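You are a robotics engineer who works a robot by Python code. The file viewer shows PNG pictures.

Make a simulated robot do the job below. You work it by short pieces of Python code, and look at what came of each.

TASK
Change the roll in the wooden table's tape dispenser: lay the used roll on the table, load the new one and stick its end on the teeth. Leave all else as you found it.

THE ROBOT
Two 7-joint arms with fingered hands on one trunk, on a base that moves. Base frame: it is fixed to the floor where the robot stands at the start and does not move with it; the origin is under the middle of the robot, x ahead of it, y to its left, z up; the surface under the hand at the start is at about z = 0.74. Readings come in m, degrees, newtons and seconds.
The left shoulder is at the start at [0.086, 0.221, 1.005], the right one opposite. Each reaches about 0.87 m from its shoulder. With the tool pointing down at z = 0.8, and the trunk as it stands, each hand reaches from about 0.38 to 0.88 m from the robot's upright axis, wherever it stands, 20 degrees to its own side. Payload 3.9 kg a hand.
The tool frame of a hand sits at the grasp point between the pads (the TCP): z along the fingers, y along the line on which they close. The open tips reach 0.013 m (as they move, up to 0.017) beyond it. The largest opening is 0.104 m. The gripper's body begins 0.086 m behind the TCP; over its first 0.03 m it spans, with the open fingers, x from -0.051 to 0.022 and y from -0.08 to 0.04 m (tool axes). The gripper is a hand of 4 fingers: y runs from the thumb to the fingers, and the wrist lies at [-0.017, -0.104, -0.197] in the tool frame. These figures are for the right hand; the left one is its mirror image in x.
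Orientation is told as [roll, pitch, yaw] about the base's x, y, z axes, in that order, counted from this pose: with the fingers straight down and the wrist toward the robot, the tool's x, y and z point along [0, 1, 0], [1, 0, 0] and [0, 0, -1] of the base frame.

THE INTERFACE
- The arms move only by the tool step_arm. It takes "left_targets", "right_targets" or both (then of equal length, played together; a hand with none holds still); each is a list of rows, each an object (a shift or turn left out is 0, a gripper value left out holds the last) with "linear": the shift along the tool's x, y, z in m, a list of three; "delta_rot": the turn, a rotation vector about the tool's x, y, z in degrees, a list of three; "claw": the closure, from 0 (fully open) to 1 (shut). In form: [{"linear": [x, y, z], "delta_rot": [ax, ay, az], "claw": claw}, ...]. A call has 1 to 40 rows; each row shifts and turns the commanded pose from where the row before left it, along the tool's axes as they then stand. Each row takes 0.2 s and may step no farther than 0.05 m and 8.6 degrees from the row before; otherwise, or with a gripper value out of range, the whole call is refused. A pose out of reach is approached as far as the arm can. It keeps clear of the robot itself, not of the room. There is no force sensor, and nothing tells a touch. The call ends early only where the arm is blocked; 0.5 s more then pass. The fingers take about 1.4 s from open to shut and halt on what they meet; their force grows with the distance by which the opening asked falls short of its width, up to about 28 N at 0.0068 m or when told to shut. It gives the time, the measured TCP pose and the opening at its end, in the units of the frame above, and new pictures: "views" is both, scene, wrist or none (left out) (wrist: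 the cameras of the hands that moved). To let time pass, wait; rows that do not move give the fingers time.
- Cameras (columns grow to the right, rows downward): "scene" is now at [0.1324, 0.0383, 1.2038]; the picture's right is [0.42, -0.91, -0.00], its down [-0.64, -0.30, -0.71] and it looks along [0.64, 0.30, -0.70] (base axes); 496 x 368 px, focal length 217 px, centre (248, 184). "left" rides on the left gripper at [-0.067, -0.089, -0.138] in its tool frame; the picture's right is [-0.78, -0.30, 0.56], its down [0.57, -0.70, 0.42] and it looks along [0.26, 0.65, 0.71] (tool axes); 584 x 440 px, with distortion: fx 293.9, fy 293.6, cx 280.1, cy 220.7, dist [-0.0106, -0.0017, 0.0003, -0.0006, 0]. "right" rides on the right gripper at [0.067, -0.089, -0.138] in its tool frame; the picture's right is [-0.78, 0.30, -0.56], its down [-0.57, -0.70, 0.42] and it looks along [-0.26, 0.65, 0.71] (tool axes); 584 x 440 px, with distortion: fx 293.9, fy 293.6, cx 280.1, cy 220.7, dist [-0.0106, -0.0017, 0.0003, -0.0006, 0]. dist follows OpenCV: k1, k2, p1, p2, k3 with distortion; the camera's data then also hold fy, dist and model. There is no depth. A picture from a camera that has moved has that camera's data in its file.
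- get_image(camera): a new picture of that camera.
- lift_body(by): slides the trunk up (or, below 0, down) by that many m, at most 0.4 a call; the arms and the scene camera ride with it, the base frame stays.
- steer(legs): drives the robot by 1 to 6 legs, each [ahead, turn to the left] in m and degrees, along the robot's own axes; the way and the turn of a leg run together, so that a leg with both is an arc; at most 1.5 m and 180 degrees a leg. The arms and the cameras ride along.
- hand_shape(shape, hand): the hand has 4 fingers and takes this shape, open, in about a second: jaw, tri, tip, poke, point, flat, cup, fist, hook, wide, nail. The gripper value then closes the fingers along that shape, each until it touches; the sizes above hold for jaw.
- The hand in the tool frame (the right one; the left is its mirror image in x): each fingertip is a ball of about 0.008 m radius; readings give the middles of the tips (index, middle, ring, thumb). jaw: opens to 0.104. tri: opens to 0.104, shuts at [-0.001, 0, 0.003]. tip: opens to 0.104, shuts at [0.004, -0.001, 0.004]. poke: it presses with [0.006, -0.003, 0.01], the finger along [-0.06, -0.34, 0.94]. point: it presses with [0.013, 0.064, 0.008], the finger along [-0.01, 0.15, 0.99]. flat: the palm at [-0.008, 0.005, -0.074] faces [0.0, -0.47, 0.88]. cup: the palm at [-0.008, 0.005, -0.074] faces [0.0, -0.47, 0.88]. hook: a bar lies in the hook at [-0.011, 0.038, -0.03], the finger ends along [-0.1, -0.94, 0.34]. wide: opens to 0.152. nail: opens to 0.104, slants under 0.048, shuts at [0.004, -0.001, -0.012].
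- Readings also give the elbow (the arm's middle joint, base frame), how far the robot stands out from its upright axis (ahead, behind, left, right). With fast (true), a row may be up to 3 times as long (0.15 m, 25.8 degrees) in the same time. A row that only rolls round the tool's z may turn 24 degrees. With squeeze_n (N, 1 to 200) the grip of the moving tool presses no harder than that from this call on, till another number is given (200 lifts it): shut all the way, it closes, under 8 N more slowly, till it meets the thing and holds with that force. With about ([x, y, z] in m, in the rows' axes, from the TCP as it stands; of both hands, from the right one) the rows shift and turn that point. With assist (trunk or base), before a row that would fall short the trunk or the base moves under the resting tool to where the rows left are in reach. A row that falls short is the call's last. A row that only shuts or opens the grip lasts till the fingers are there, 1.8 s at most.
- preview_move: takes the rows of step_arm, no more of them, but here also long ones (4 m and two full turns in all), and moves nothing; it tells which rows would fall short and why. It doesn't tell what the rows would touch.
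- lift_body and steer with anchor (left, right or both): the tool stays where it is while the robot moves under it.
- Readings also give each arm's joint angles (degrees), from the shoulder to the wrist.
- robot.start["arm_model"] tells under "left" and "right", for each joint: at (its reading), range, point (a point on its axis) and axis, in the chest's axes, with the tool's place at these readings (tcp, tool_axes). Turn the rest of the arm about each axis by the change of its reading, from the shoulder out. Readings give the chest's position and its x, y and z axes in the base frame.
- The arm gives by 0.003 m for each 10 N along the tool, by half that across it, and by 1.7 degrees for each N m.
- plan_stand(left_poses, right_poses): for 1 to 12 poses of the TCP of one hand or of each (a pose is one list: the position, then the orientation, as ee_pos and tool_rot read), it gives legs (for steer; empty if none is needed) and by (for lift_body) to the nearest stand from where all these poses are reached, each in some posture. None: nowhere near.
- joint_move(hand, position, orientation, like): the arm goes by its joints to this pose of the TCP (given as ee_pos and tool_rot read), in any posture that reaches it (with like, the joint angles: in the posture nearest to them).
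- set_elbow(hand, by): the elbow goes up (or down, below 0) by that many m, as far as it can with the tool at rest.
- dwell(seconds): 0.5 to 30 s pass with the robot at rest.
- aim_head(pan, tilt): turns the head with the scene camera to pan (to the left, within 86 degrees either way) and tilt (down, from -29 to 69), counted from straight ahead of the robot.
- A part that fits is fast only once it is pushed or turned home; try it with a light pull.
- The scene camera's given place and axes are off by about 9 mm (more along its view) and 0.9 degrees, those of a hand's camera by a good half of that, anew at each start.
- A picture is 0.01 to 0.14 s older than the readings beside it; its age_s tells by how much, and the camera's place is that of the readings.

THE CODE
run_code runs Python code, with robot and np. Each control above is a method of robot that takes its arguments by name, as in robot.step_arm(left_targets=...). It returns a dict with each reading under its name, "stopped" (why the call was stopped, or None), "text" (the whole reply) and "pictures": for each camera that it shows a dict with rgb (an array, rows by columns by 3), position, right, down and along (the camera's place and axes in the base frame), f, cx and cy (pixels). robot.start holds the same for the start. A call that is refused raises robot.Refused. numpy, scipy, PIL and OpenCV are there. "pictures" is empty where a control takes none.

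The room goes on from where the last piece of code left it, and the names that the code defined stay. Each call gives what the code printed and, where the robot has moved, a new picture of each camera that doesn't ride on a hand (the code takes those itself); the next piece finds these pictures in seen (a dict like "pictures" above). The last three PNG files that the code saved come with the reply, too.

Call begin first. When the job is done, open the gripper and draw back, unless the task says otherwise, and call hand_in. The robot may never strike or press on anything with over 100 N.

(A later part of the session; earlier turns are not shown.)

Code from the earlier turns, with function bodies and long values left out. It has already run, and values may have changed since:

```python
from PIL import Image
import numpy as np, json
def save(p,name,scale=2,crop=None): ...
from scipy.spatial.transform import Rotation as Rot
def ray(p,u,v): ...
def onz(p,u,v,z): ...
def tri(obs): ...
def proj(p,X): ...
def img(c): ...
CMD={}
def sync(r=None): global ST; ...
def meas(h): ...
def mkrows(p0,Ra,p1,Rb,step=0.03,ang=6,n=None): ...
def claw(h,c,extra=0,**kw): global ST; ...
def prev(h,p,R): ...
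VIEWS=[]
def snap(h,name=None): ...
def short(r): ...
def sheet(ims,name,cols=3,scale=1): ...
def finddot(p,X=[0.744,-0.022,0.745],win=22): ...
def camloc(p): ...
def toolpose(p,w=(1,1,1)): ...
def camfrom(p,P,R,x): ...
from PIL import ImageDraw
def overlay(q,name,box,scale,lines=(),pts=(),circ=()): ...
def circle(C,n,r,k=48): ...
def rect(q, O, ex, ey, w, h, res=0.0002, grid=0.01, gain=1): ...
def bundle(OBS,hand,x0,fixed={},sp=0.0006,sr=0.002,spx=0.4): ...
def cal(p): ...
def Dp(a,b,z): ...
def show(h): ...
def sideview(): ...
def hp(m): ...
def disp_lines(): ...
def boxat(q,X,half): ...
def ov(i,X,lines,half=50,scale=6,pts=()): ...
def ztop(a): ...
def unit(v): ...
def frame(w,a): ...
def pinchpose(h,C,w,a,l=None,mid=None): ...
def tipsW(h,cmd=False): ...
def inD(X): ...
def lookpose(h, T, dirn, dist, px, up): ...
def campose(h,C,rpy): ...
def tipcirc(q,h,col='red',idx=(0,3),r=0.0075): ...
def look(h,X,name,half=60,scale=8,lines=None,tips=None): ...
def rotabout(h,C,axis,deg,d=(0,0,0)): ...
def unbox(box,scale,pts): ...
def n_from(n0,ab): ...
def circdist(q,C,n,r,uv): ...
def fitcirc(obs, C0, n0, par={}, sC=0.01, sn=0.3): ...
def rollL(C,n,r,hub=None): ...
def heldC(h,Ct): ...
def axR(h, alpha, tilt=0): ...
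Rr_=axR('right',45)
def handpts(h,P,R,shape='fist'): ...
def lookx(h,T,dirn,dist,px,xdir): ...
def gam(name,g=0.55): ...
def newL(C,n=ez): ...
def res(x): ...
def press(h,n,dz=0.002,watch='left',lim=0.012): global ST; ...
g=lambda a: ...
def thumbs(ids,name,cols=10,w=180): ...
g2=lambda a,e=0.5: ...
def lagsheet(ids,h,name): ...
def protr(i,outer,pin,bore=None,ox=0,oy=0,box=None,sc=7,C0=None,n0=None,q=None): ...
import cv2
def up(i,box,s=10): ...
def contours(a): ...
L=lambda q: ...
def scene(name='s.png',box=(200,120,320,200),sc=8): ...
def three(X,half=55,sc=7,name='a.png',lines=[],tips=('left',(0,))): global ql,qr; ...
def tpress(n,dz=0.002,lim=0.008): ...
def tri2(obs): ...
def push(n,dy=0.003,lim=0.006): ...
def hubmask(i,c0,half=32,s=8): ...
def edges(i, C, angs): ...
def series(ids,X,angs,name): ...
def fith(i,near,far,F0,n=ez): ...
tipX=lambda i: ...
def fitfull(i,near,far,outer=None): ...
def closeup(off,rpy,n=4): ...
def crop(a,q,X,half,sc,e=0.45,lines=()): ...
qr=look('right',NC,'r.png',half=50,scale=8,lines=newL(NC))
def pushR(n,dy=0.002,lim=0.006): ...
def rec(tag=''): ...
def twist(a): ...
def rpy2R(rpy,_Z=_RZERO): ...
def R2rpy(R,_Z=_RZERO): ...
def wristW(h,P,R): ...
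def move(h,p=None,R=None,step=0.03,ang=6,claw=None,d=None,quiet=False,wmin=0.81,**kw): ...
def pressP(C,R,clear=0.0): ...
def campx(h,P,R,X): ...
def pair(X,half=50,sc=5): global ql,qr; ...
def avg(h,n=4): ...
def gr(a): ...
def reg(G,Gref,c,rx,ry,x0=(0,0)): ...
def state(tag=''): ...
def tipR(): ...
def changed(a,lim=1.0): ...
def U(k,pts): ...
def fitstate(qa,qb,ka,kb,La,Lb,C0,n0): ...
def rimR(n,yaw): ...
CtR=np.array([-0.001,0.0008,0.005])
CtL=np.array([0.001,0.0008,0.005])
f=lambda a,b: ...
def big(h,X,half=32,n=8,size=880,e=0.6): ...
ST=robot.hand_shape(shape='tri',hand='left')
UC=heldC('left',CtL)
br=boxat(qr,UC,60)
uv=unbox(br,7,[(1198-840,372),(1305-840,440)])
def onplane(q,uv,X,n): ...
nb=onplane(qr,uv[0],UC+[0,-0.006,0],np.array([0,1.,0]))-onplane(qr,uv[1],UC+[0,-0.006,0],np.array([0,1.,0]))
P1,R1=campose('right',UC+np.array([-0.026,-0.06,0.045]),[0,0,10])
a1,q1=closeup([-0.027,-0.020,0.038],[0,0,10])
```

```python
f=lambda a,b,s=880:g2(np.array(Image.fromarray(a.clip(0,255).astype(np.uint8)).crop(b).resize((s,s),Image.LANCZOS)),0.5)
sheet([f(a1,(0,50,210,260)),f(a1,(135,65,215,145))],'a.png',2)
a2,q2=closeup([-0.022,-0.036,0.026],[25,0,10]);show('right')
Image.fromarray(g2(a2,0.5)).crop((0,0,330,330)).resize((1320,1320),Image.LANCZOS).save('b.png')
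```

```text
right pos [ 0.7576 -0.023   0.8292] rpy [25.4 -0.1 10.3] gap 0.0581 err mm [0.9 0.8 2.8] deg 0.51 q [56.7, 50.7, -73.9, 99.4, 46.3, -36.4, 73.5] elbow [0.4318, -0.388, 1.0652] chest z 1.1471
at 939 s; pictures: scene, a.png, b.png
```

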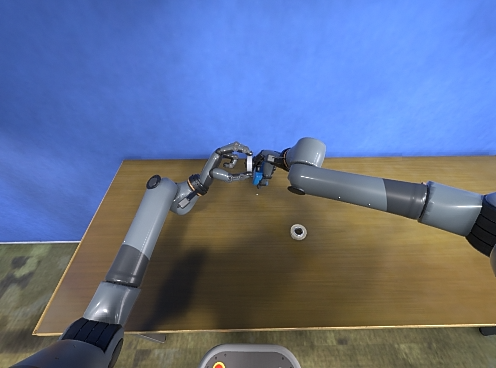

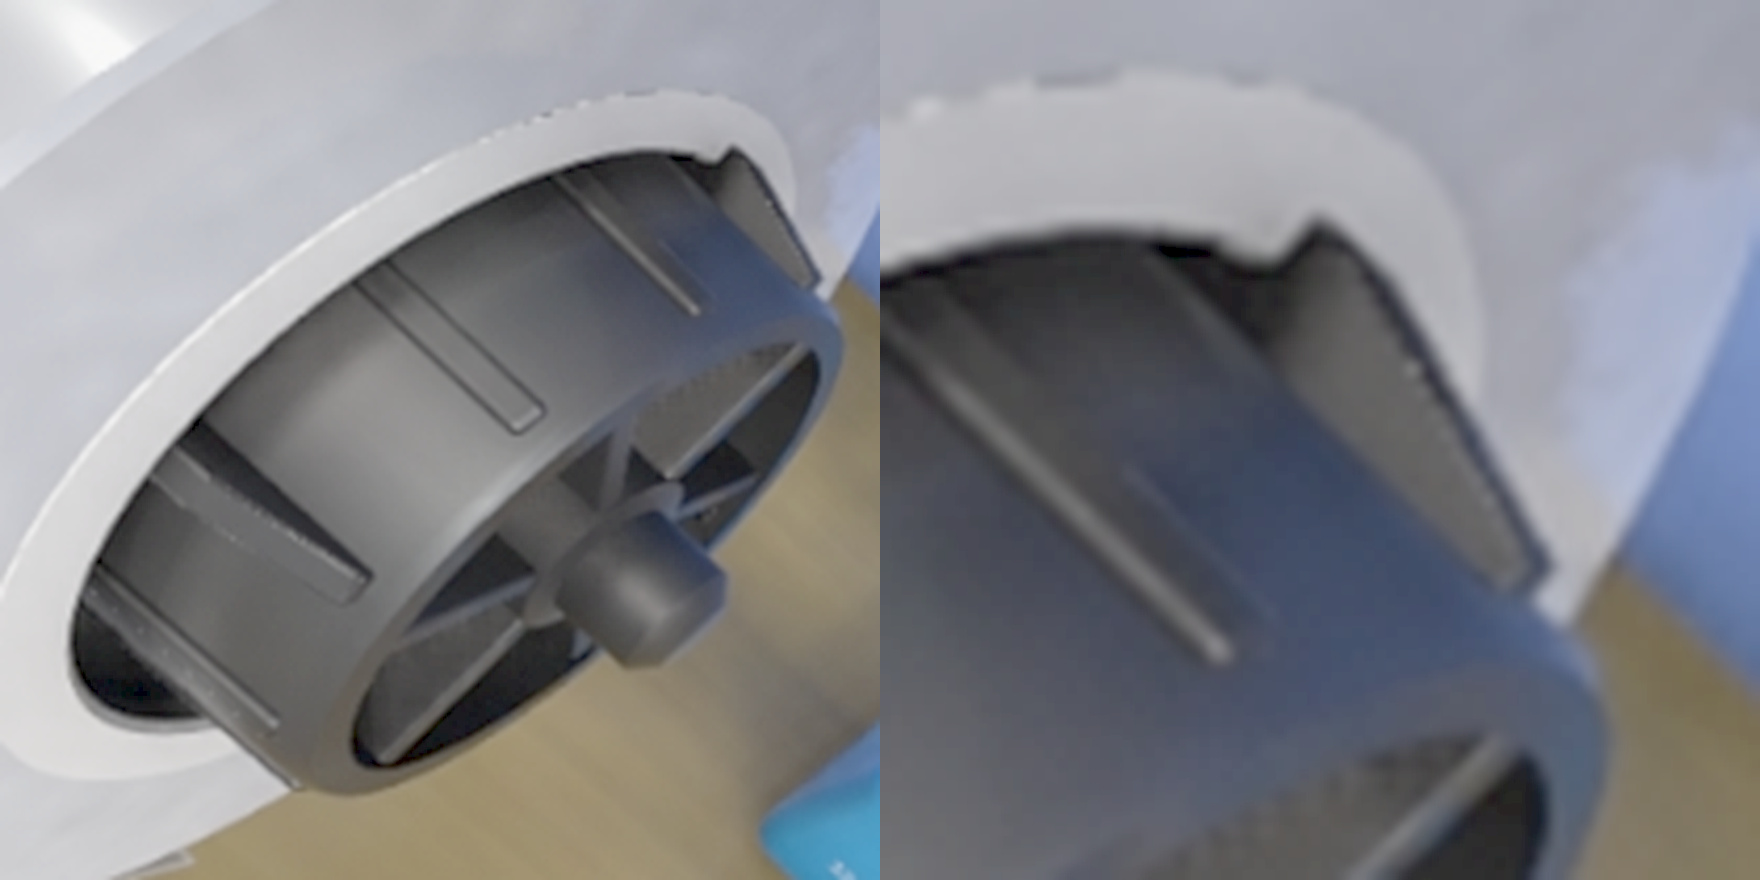

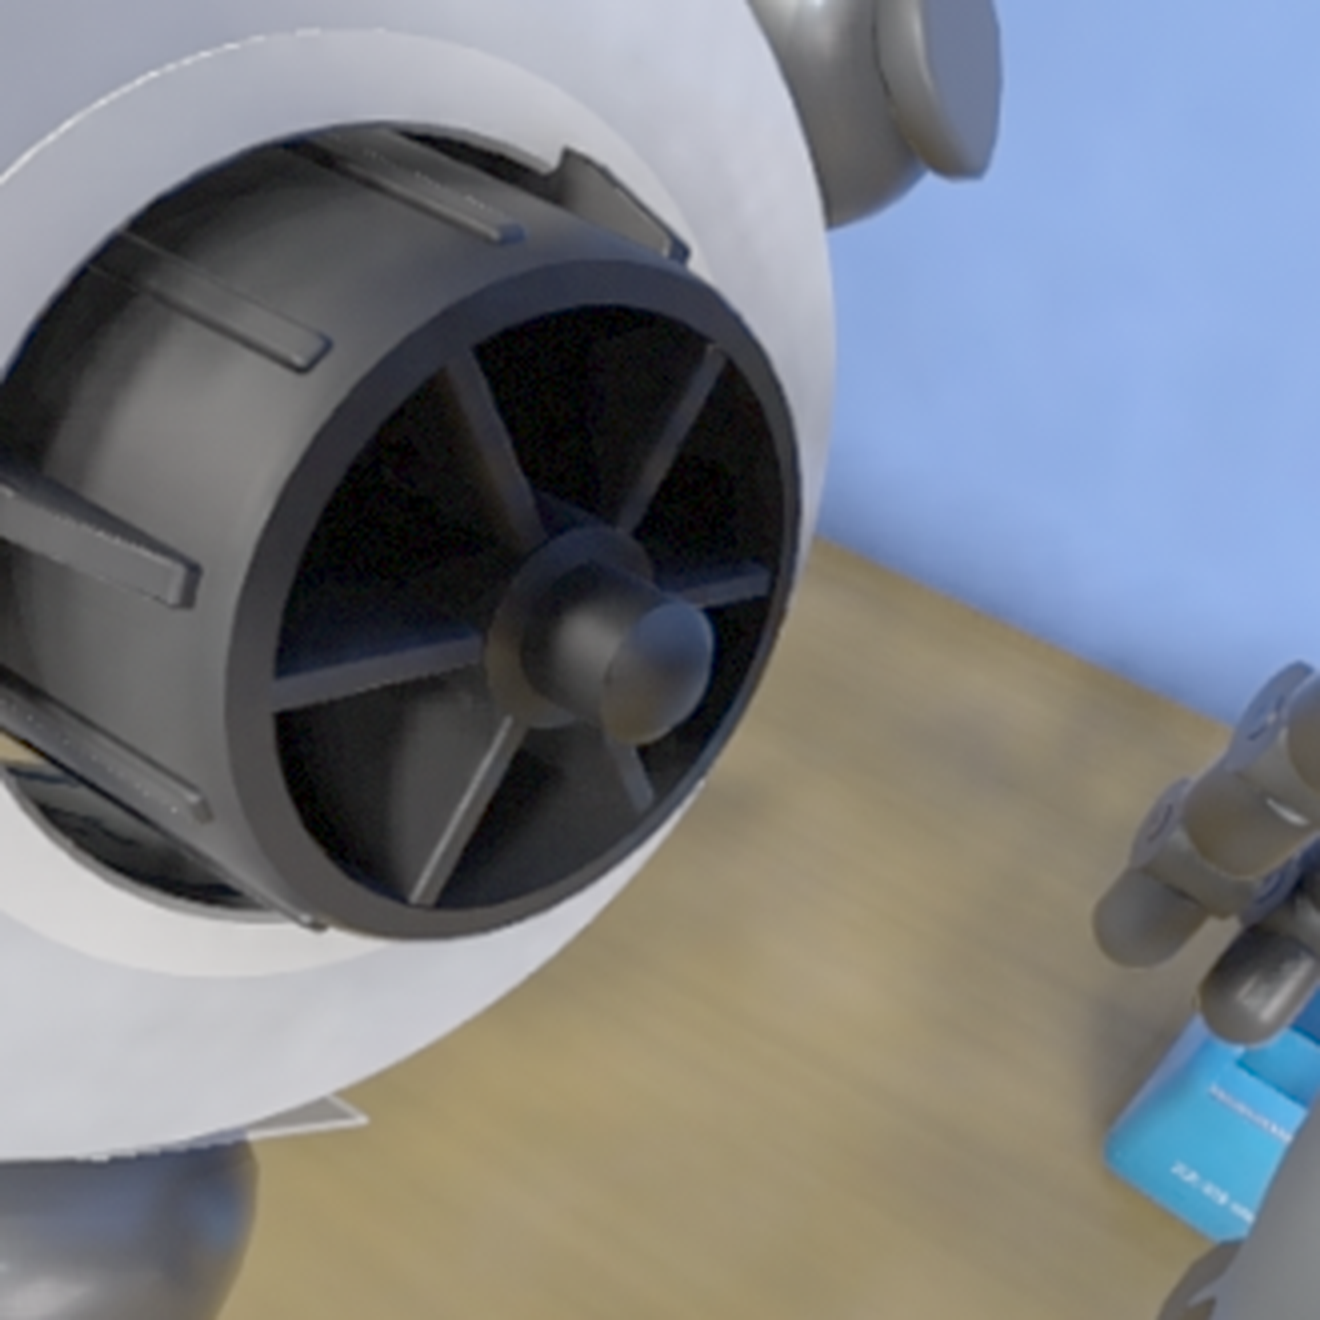

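```python
def orbit(phi,off=(-0.022,-0.040,0.024),rpy=(32,0,10),n=8):
    Q=Rot.from_euler('y',phi,degrees=True).as_matrix()
    P,R=campose('right',UC+Q@np.array(off),Q@rpy2R(rpy));move('right',P,R,step=0.012,ang=4,quiet=True)
    a,q=avg('right',n);return a,q
outs=[]
for phi in (0,15,28,40):
    a,q=orbit(phi);outs.append((a,q))
show('right')
sheet([g2(np.array(Image.fromarray(a.clip(0,255).astype(np.uint8)).crop(boxat(q,UC+[0,-0.008,0],120)).resize((880,880),Image.LANCZOS)),0.45) for a,q in outs],'a.png',2)
```

```text
right pos [ 0.6666 -0.01    0.8226] rpy [40.8 39.1 13.8] gap 0.0581 err mm [1.3 0.6 2.2] deg 0.67 q [61.6, 48.3, -70.8, 93.4, 98.5, -56.2, 59.9] elbow [0.4532, -0.3781, 1.0834] chest z 1.1479
at 943 s; pictures: scene, a.png
```

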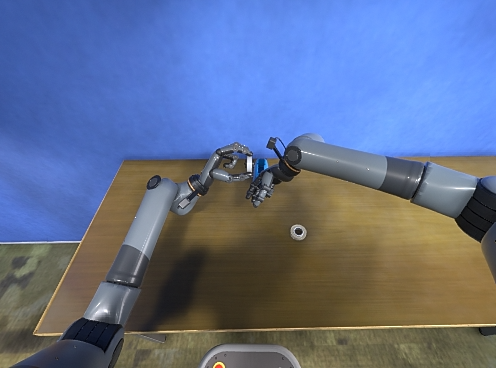

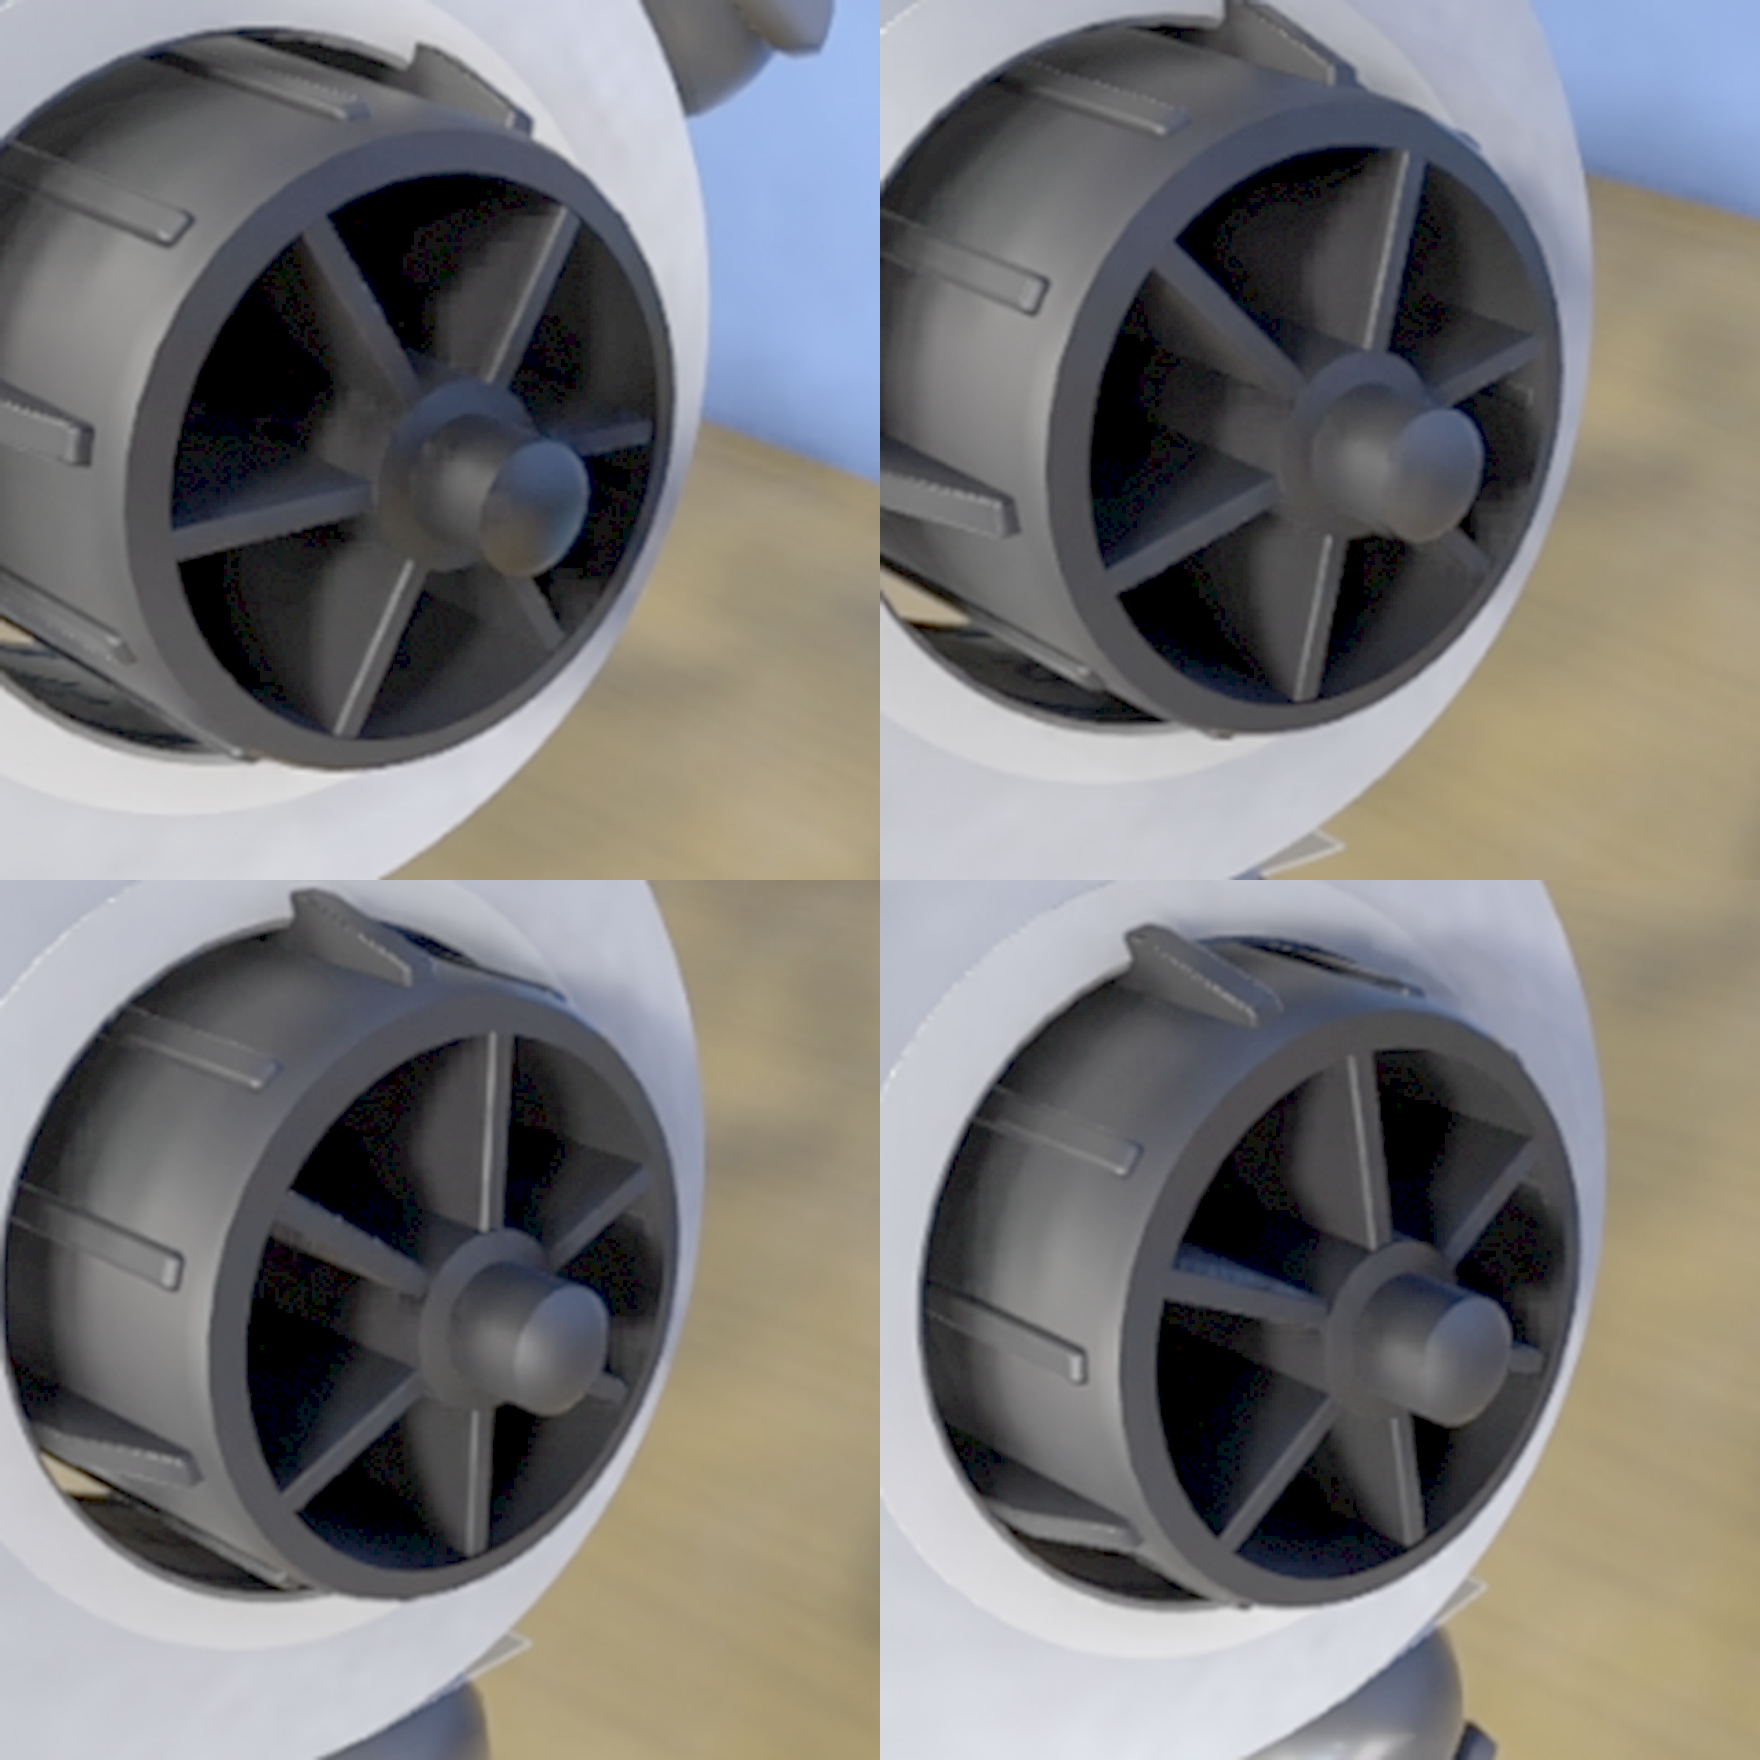

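```python
move('right',d=[0,-0.09,0.01],quiet=True)
move('right',UC-Rr_@CtR+[0,-0.09,0],Rr_)
claw('right',0.70,squeeze_n=5)
move('right',UC-Rr_@CtR+[0,-0.035,0],Rr_,step=0.02)
three(UC,60,7,'a.png',lines=rollL(UC,np.array([0,1.,0]),0.0225),tips=('right',(0,1,3)))
```

```text
right pos [ 0.705  -0.0939  0.9487] rpy [90.7 45.1  0.7] gap 0.0581 err mm [ 1.9 -0.   3.3] deg 0.54 q [45.4, 76.7, -57.3, 114.3, 123.5, -20.3, 80.2] elbow [0.3424, -0.4772, 1.1199] chest z 1.1477 
right gap 0.0316 tips [[0.0091, 0.0242, 0.004], [-0.0113, 0.0235, 0.0043], [-0.0298, -0.0081, -0.0543], [-0.0003, -0.024, 0.003]] None
right pos [ 0.7047 -0.0375  0.947 ] rpy [90.5 45.1  0.8] gap 0.0319 err mm [1.6 1.4 1.6] deg 0.58 q [62.7, 73.2, -78.5, 117.0, 109.6, -7.8, 98.2] elbow [0.3826, -0.4547, 1.1453] chest z 1.1472
at 950 s; pictures: scene, a.png
```

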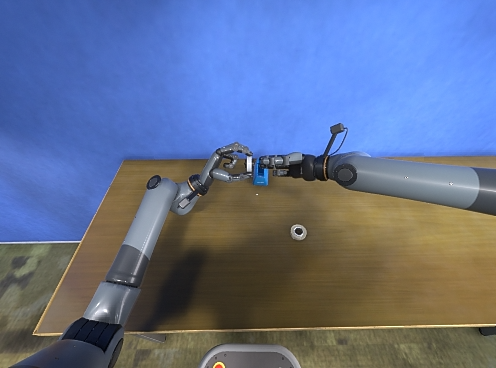

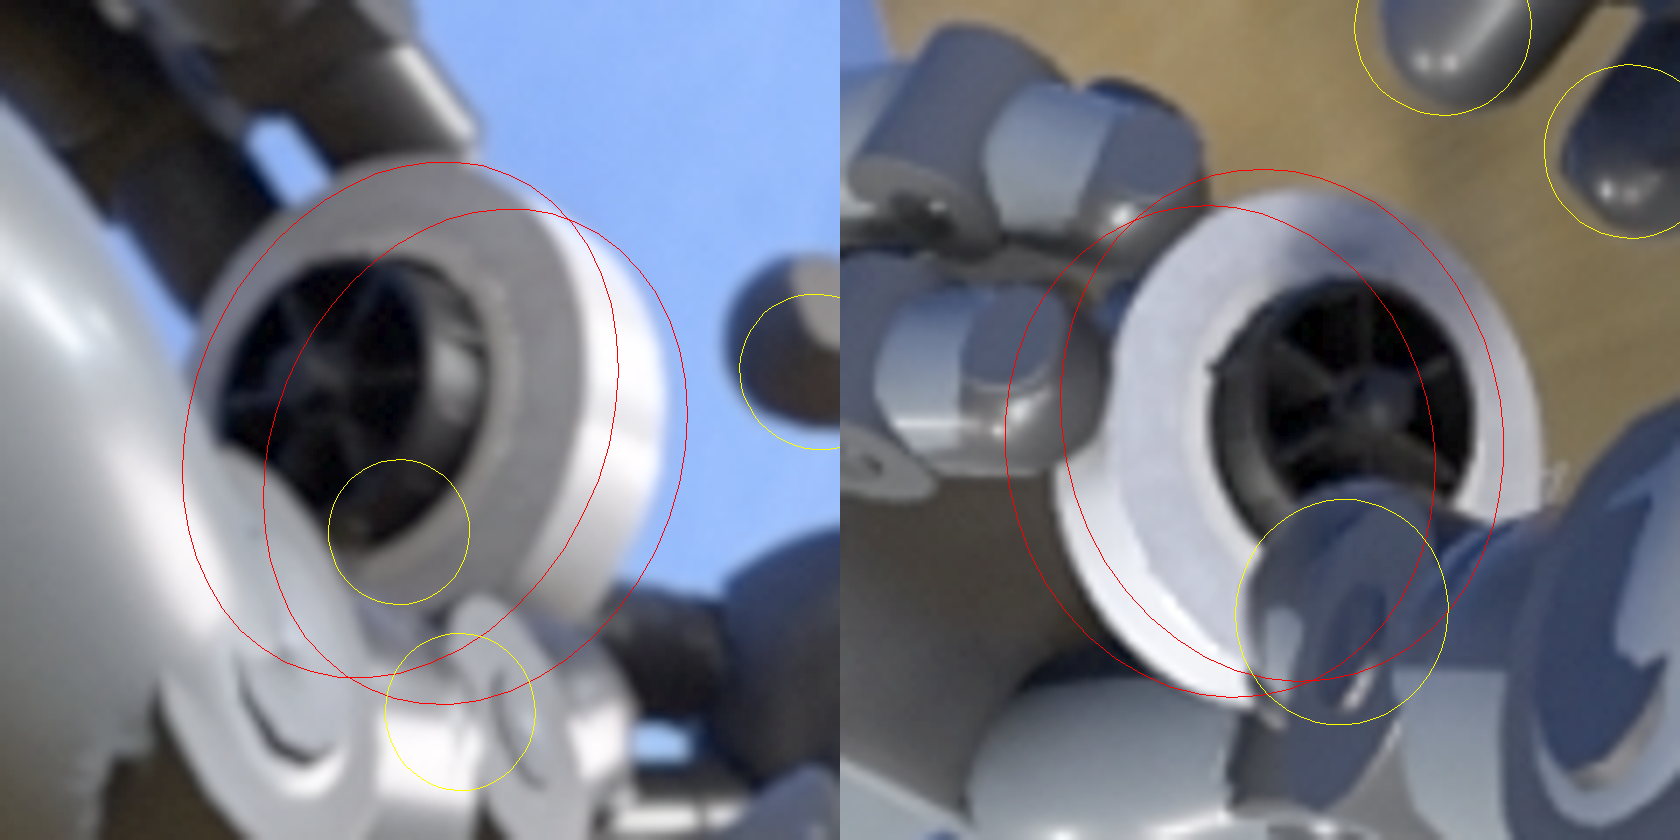

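```python
br=boxat(qr,UC,60)
pr=unbox(br,7,np.array([(1305,190),(1420,232),(1505,330),(1543,470),(1112,400),(1140,290),(1210,218),(1130,520),(1190,625),(1245,668)])-[840,0])
pr2=unbox(br,7,np.array([(1056,490),(1090,595),(1160,675),(1240,708)])-[840,0])
C_,n_,_=fitcirc([(qr,pr,0.006,0.0225),(qr,pr2,-0.006,0.0225)],UC,[0,-1.,0],sC=0.004,sn=0.06)
ct=qr['R'].T@(C_-qr['P']);nt=qr['R'].T@n_;print(ct,nt)
hubt=ct+nt*0.009
dt=hubt-np.array([-0.0013,0.0005,0.0095])
move('right',d=Rr_@np.array([dt[0],dt[1],dt[2]-0.006]),step=0.008,quiet=True)
move('right',d=Rr_@np.array([0,0,0.006]),step=0.003)
three(UC,55,7,'a.png',tips=None)
scene('s.png',(215,130,285,190),14)
```

```text
C [0.7002 0.0018 0.9401] n [ 0.0115 -0.9998 -0.0131] {} rms px 0.21 sd mm [0.2 0.9 0.5] deg [1.  0.9]
[-0.0073  0.0023  0.0396] [-0.0018  0.0101 -0.9999]
right pos [ 0.7013 -0.0176  0.9435] rpy [90.6 45.1  0.8] gap 0.0319 err mm [1.  0.2 3.7] deg 0.57 q [77.6, 70.7, -96.6, 117.7, 108.3, 1.9, 104.3] elbow [0.4091, -0.4389, 1.1835] chest z 1.1472
at 951 s; pictures: scene, a.png, s.png
```

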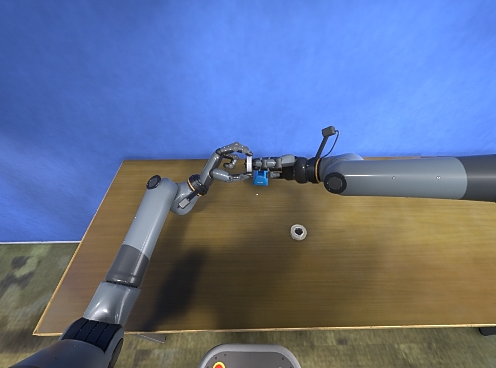

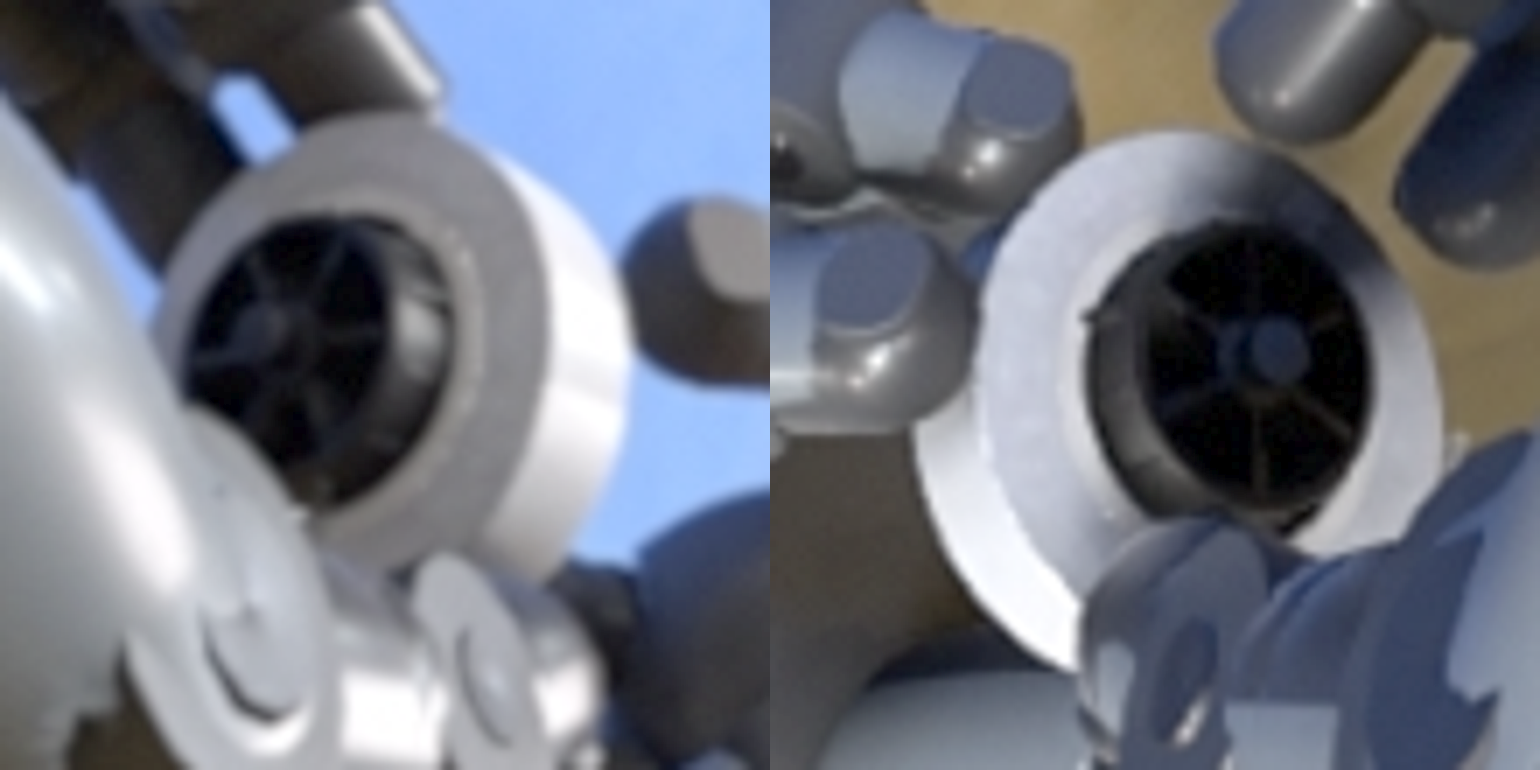

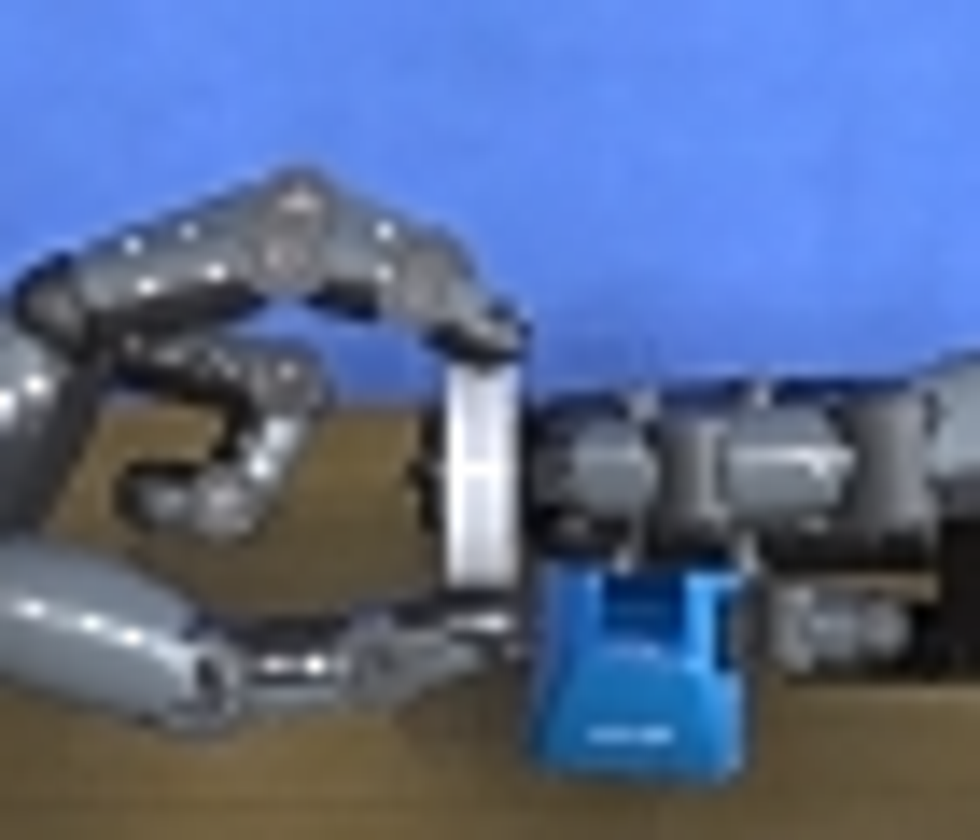

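```python
claw('left',1.0,extra=1,squeeze_n=14)
move('right',d=Rr_@np.array([0,0,0.003]),step=0.002,quiet=True)
claw('right',1.0,extra=3,squeeze_n=6);print(tipR())
ims=[pair(UC,50,5)]
AXt=np.array([-0.0013,0.0005,0.0])
def twist(deg,ax=0.0,ang=3):
    P,R=CMD['right'];A_=P+R@AXt;R2=R@Rot.from_euler('z',deg,degrees=True).as_matrix()
    move('right',A_-R2@AXt+R[:,2]*ax,R2,ang=ang,step=0.003)
twist(-15);ims.append(pair(UC,50,5));print(tipR(),ST['left_finger_gap'])
twist(-10);ims.append(pair(UC,50,5));print(tipR(),ST['left_finger_gap'])
sheet([i[0] for i in ims]+[i[1] for i in ims],'a.png',3)
```

```text
left gap 0.0356 tips [[-0.009, 0.0253, 0.0043], [0.0112, 0.0245, 0.0035], [0.0298, -0.005, -0.0635], [0.0012, -0.0291, 0.0029]] None
right gap 0.0155 tips [[0.0082, 0.0177, 0.004], [-0.0115, 0.0119, 0.0039], [-0.0297, -0.0061, -0.0605], [-0.0001, -0.0158, 0.0026]] None
(array([2.3, 1.4]), np.float64(17.4))
right pos [ 0.7008 -0.0147  0.9417] rpy [90.1 30.1  0.4] gap 0.0119 err mm [0.9 0.1 1.8] deg 0.37 q [84.8, 67.5, -108.5, 117.7, 113.2, 18.8, 89.1] elbow [0.4245, -0.4196, 1.2003] chest z 1.1477 
(array([1.4, 3.7]), np.float64(13.8)) 0.035
right pos [ 0.7006 -0.0151  0.9419] rpy [89.9 20.2  0.1] gap 0.0117 err mm [ 0.9 -0.3  2. ] deg 0.26 q [82.5, 66.5, -108.7, 117.3, 111.5, 26.3, 80.7] elbow [0.4275, -0.4232, 1.1887] chest z 1.1477 
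(array([1.4, 3.7]), np.float64(13.8)) 0.035
at 957 s; pictures: scene, a.png
```

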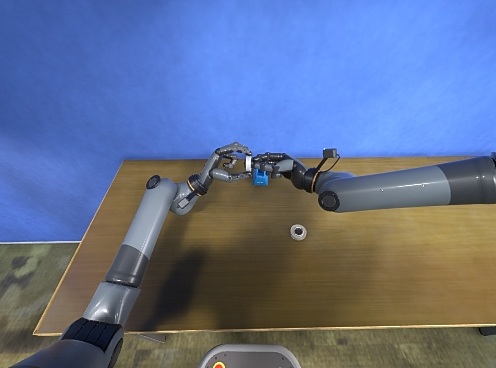

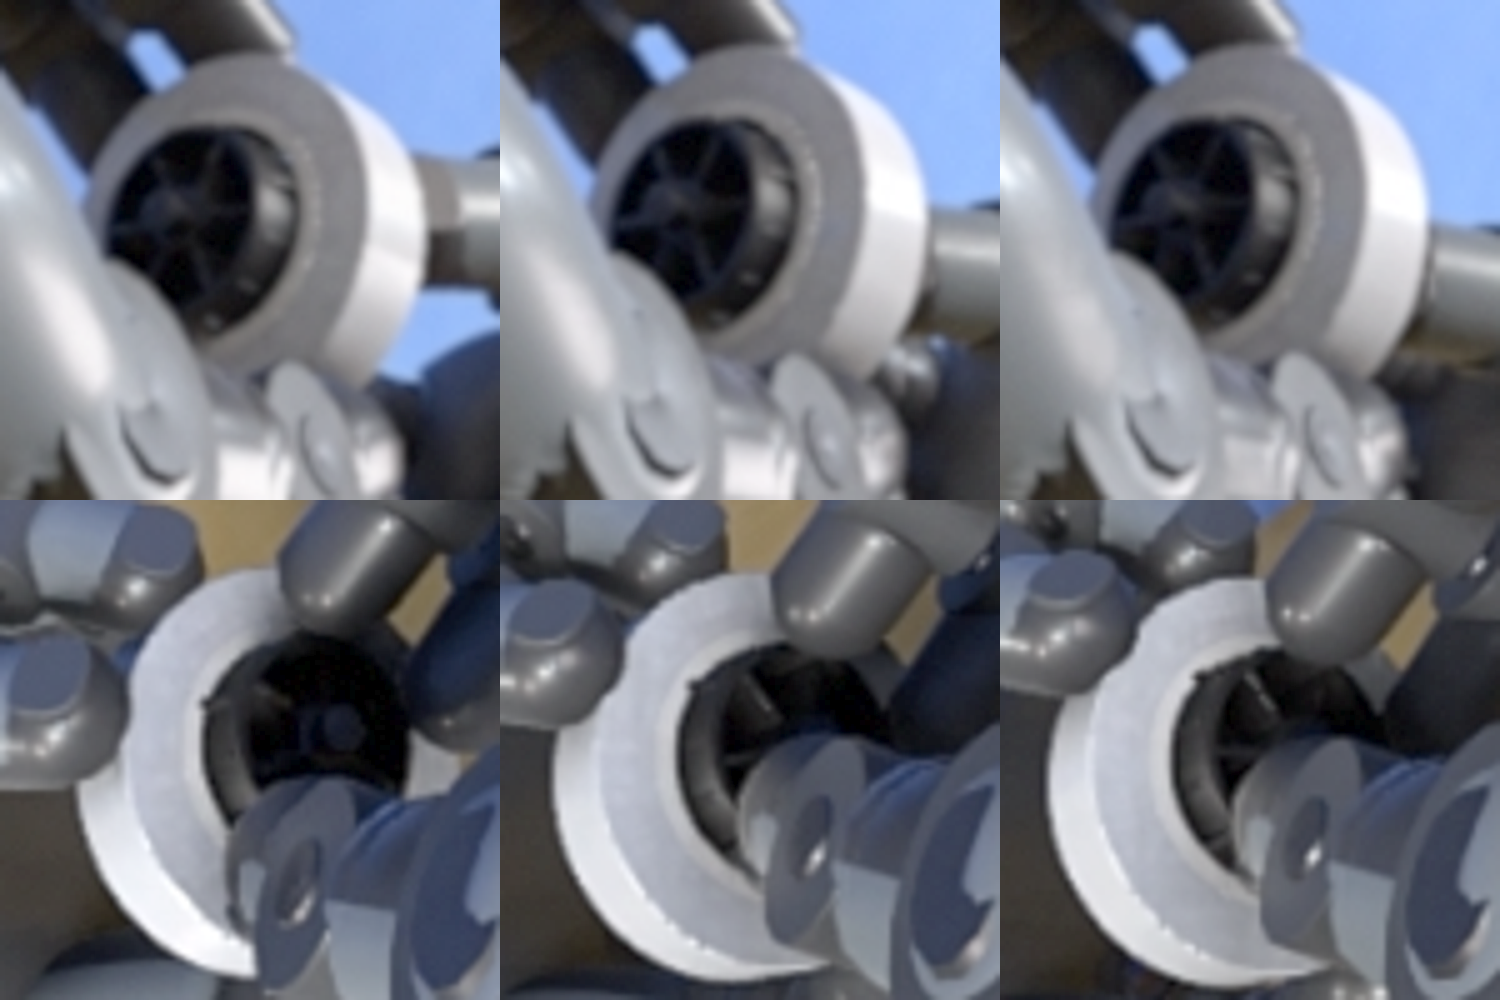

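```python
aL1,qL1=avg('left',6)
claw('right',0.70,extra=1)
move('right',d=CMD['right'][1][:,2]*-0.012,step=0.004)
aL2,qL2=avg('left',6)
lv_=[v for v in VIEWS if v['hand']=='left']
bxx=boxat(qL2,heldC('left',CtL)+[0,0.006,0],34)
F=lambda a:g2(np.array(Image.fromarray(a.clip(0,255).astype(np.uint8)).crop(bxx).resize((578,578),Image.LANCZOS)),0.5)
sheet([F(lv_[-16]['rgb']),F(lv_[-15]['rgb']),F(lv_[-14]['rgb']),F(lv_[-13]['rgb']),F(aL1),F(aL2)],'a.png',3)
Image.fromarray(big('right',heldC('left',CtL)+[0,-0.008,0],40,size=1000,e=0.5)).save('b.png')
```

```text
right gap 0.0314 tips [[0.0091, 0.0236, 0.0035], [-0.0106, 0.0246, 0.0039], [-0.03, -0.0074, -0.0539], [0.0, -0.0252, 0.0032]] None
right pos [ 0.7006 -0.0272  0.9437] rpy [90.  20.   0.3] gap 0.0313 err mm [ 0.9 -0.4  3.8] deg 0.3 q [83.2, 67.8, -110.4, 117.6, 107.9, 27.0, 84.1] elbow [0.4194, -0.4241, 1.192] chest z 1.1468
at 959 s; pictures: scene, a.png, b.png
```

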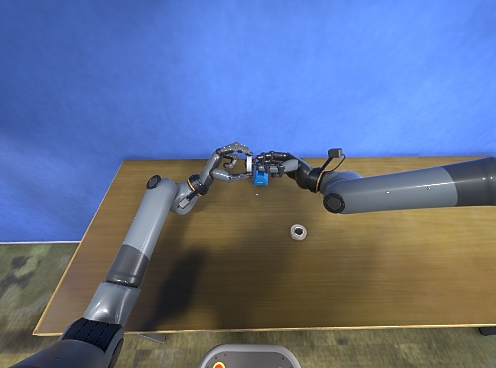

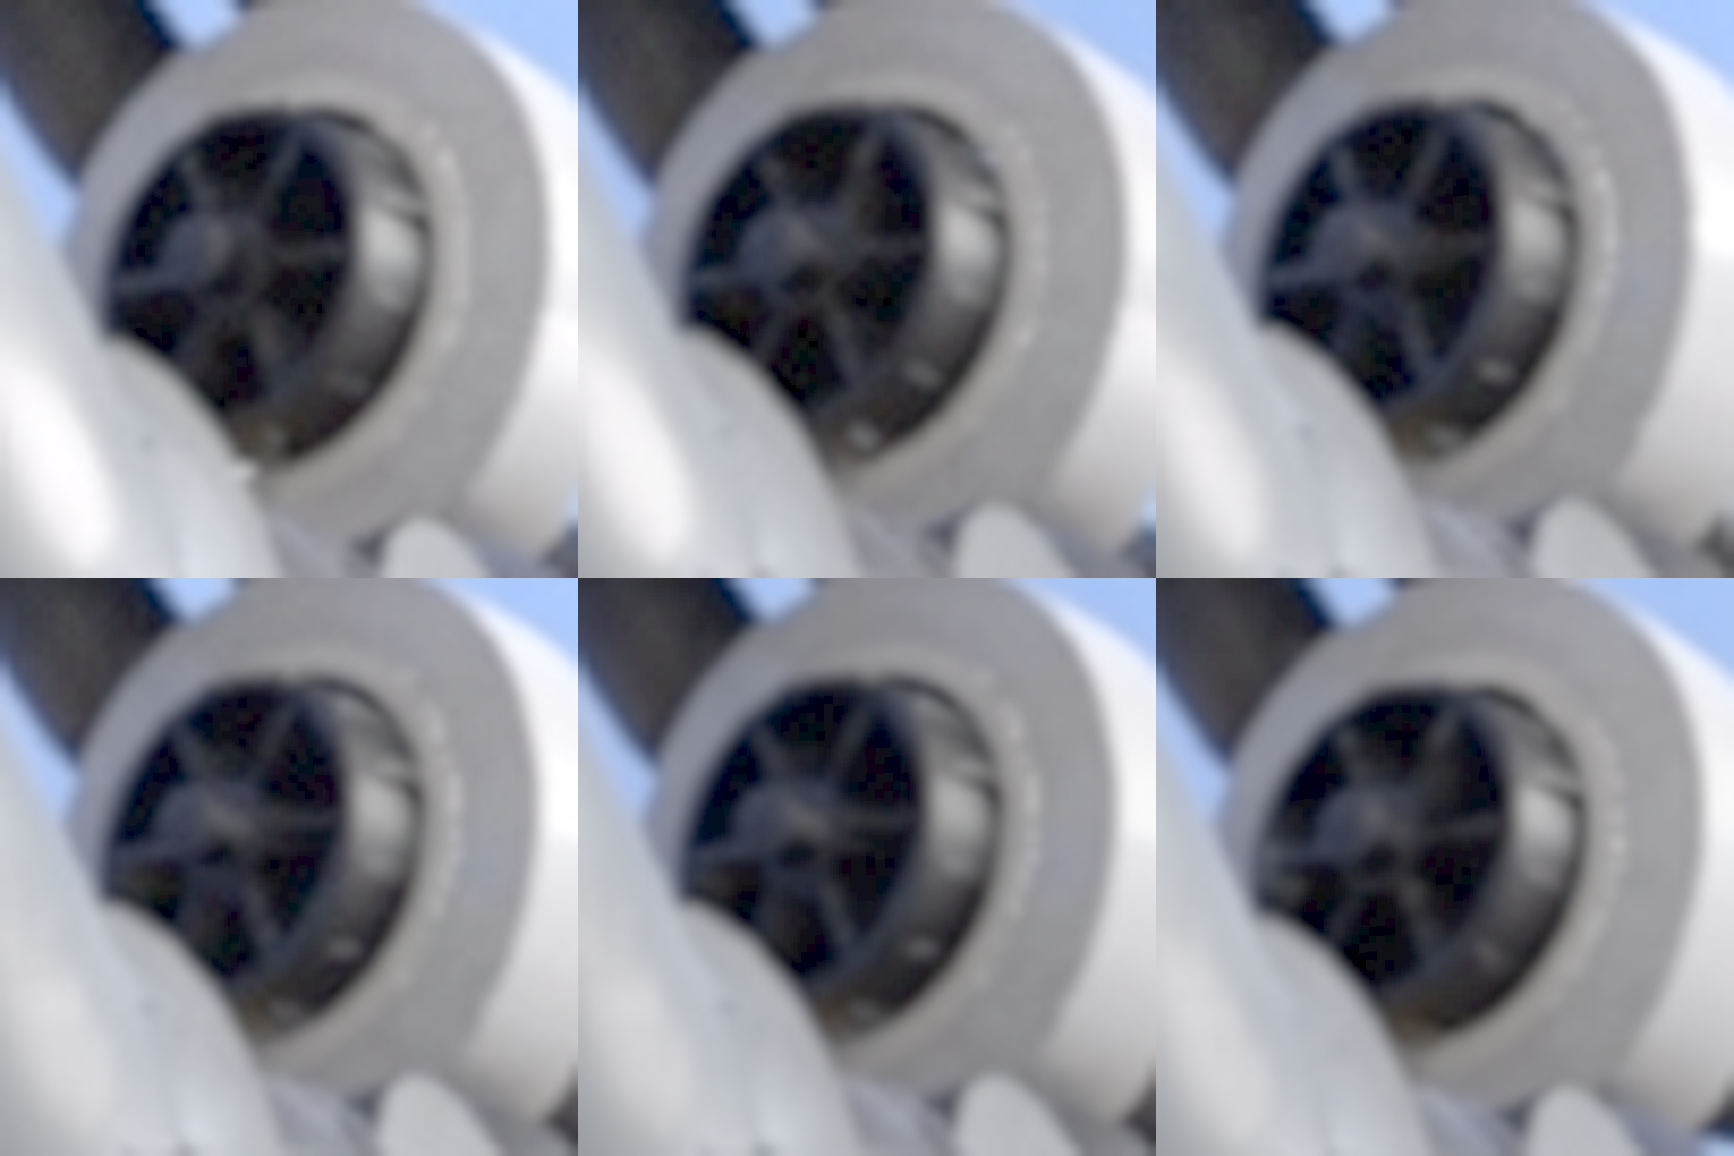

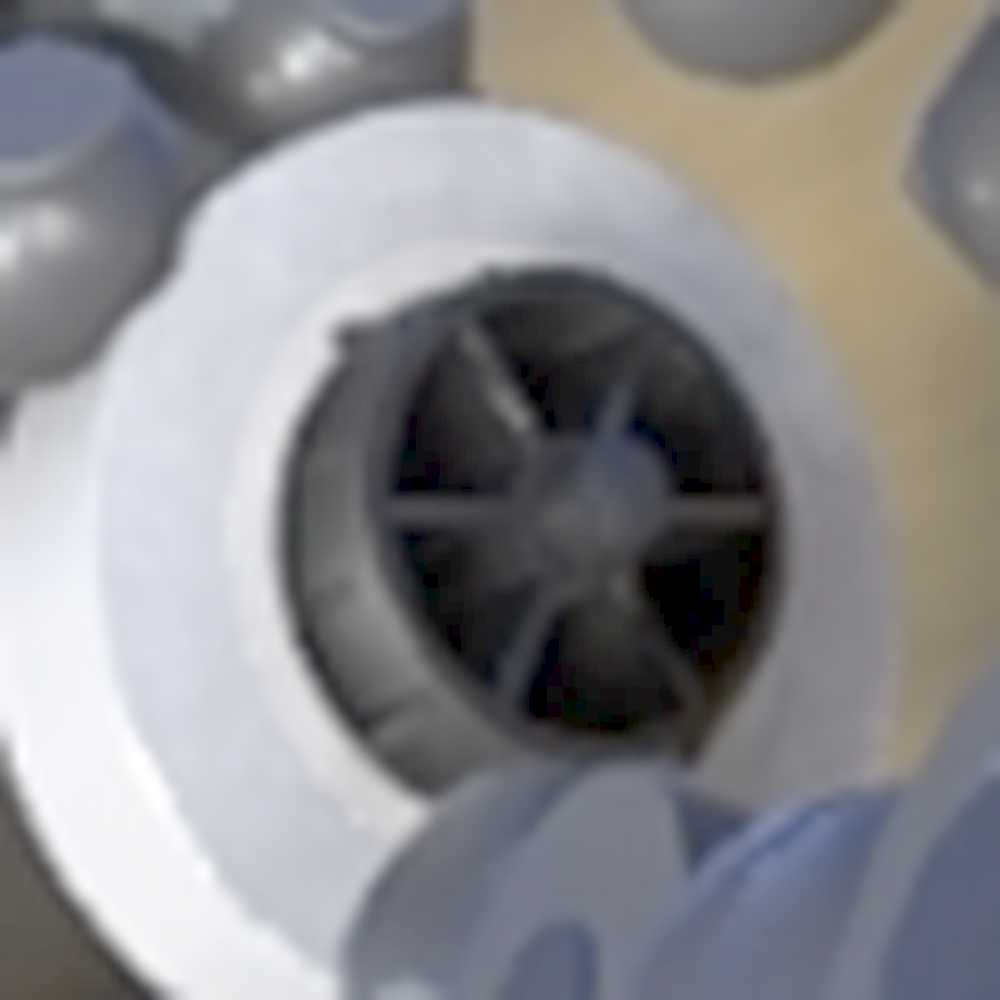

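```python
def findhub(v):
    a=v['rgb'].astype(float);g=a.mean(2)
    white=((a.min(2)>130)&(a.max(2)-a.min(2)<45)).astype(float);dark=(a.max(2)<55).astype(float)
    best=None
    for r in (8,12,16,21):
        yy,xx=np.mgrid[-40:41,-40:41];rr=np.hypot(xx,yy)
        k1=(rr<r*0.85).astype(float);k2=((rr>r*1.1)&(rr<r*1.6)).astype(float)
        s=cv2.filter2D(dark,-1,k1/k1.sum())*cv2.filter2D(white,-1,k2/k2.sum())
        j=np.unravel_index(s.argmax(),s.shape)
        if best is None or s[j]>best[0]: best=(s[j],j[1],j[0],r)
    return best
import cv2
cand=[]
for i in range(20,186):
    v=VIEWS[i]
    if v['hand']!='right': continue
    b=findhub(v)
    if b[0]>0.22: cand.append((i,)+b)
print([(c[0],round(c[1],2)) for c in cand])
def tile(c,S=380):
    i,s,u,v,r=c;h=int(r*2.1)
    im=Image.fromarray(g2(VIEWS[i]['rgb'],0.6)).crop((u-h,v-h,u+h,v+h)).resize((S,S),Image.LANCZOS);ImageDraw.Draw(im).text((3,3),str(i),fill='red',font_size=22);return np.array(im)
sheet([tile(c) for c in cand[::max(1,len(cand)//20)][:20]],'a.png',5)
```

```text
[(39, np.float64(0.23)), (43, np.float64(0.28)), (44, np.float64(0.26)), (45, np.float64(0.27)), (47, np.float64(0.35)), (50, np.float64(0.47)), (52, np.float64(0.63)), (53, np.float64(0.5)), (55, np.float64(0.31)), (57, np.float64(0.36)), (59, np.float64(0.41)), (61, np.float64(0.43)), (63, np.float64(0.43)), (65, np.float64(0.37)), (67, np.float64(0.5)), (72, np.float64(0.58)), (74, np.float64(0.6)), (76, np.float64(0.65)), (78, np.float64(0.61)), (80, np.float64(0.51)), (82, np.float64(0.56)), (84, np.float64(0.39)), (87, np.float64(0.39)), (89, np.float64(0.87)), (91, np.float64(0.64)), (93, np.float64(0.57)), (95, np.float64(0.58)), (97, np.float64(0.59)), (99, np.float64(0.6)), (101, np.float64(0.6)), (103, np.float64(0.59)), (105,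 np.float64(0.59)), (107, np.float64(0.56)), (109, np.float64(0.49)), (111, np.float64(0.47)), (113, np.float64(0.48)), (115, np.float64(0.5)), (117, np.float64(0.49)), (119, np.float64(0.51)), (121, np.float64(0.52)), (123, np.float64(0.48)), (125, np.float64(0.64)), (128, np.float64(0.34)), (129, np.float64(0.35)), (131, np.float64(0.53)), (133, np.float64(0.52)), (135, np.float64(0.53)), (137, np.float64(0.52)), (139, np.float64(0.53)), (141, np.float64(0.53)), (143, np.float64(0.53)), (144, np.float64(0.59)), (147, np.float64(0.61)), (149, np.float64(0.56)), (151, np.float64(0.47)), (153, np.float64(0.49)), (155, np.float64(0.41)), (157, np.float64(0.57)), (159, np.float64(0.51)), (161, np.float64(0.44)), (163, np.float64(0.52)), (165, np.float64(0.58)), (167, np.float64(0.54)), (169, np.float64(0.54)), (171, np.float64(0.54)), (173, np.float64(0.52)), (175, np.float64(0.51)), (177, np.float64(0.54)), (179, np.float64(0.52)), (181, np.float64(0.57)), (183, np.float64(0.56)), (185, np.float64(0.56))]
at 959 s; pictures: a.png
```

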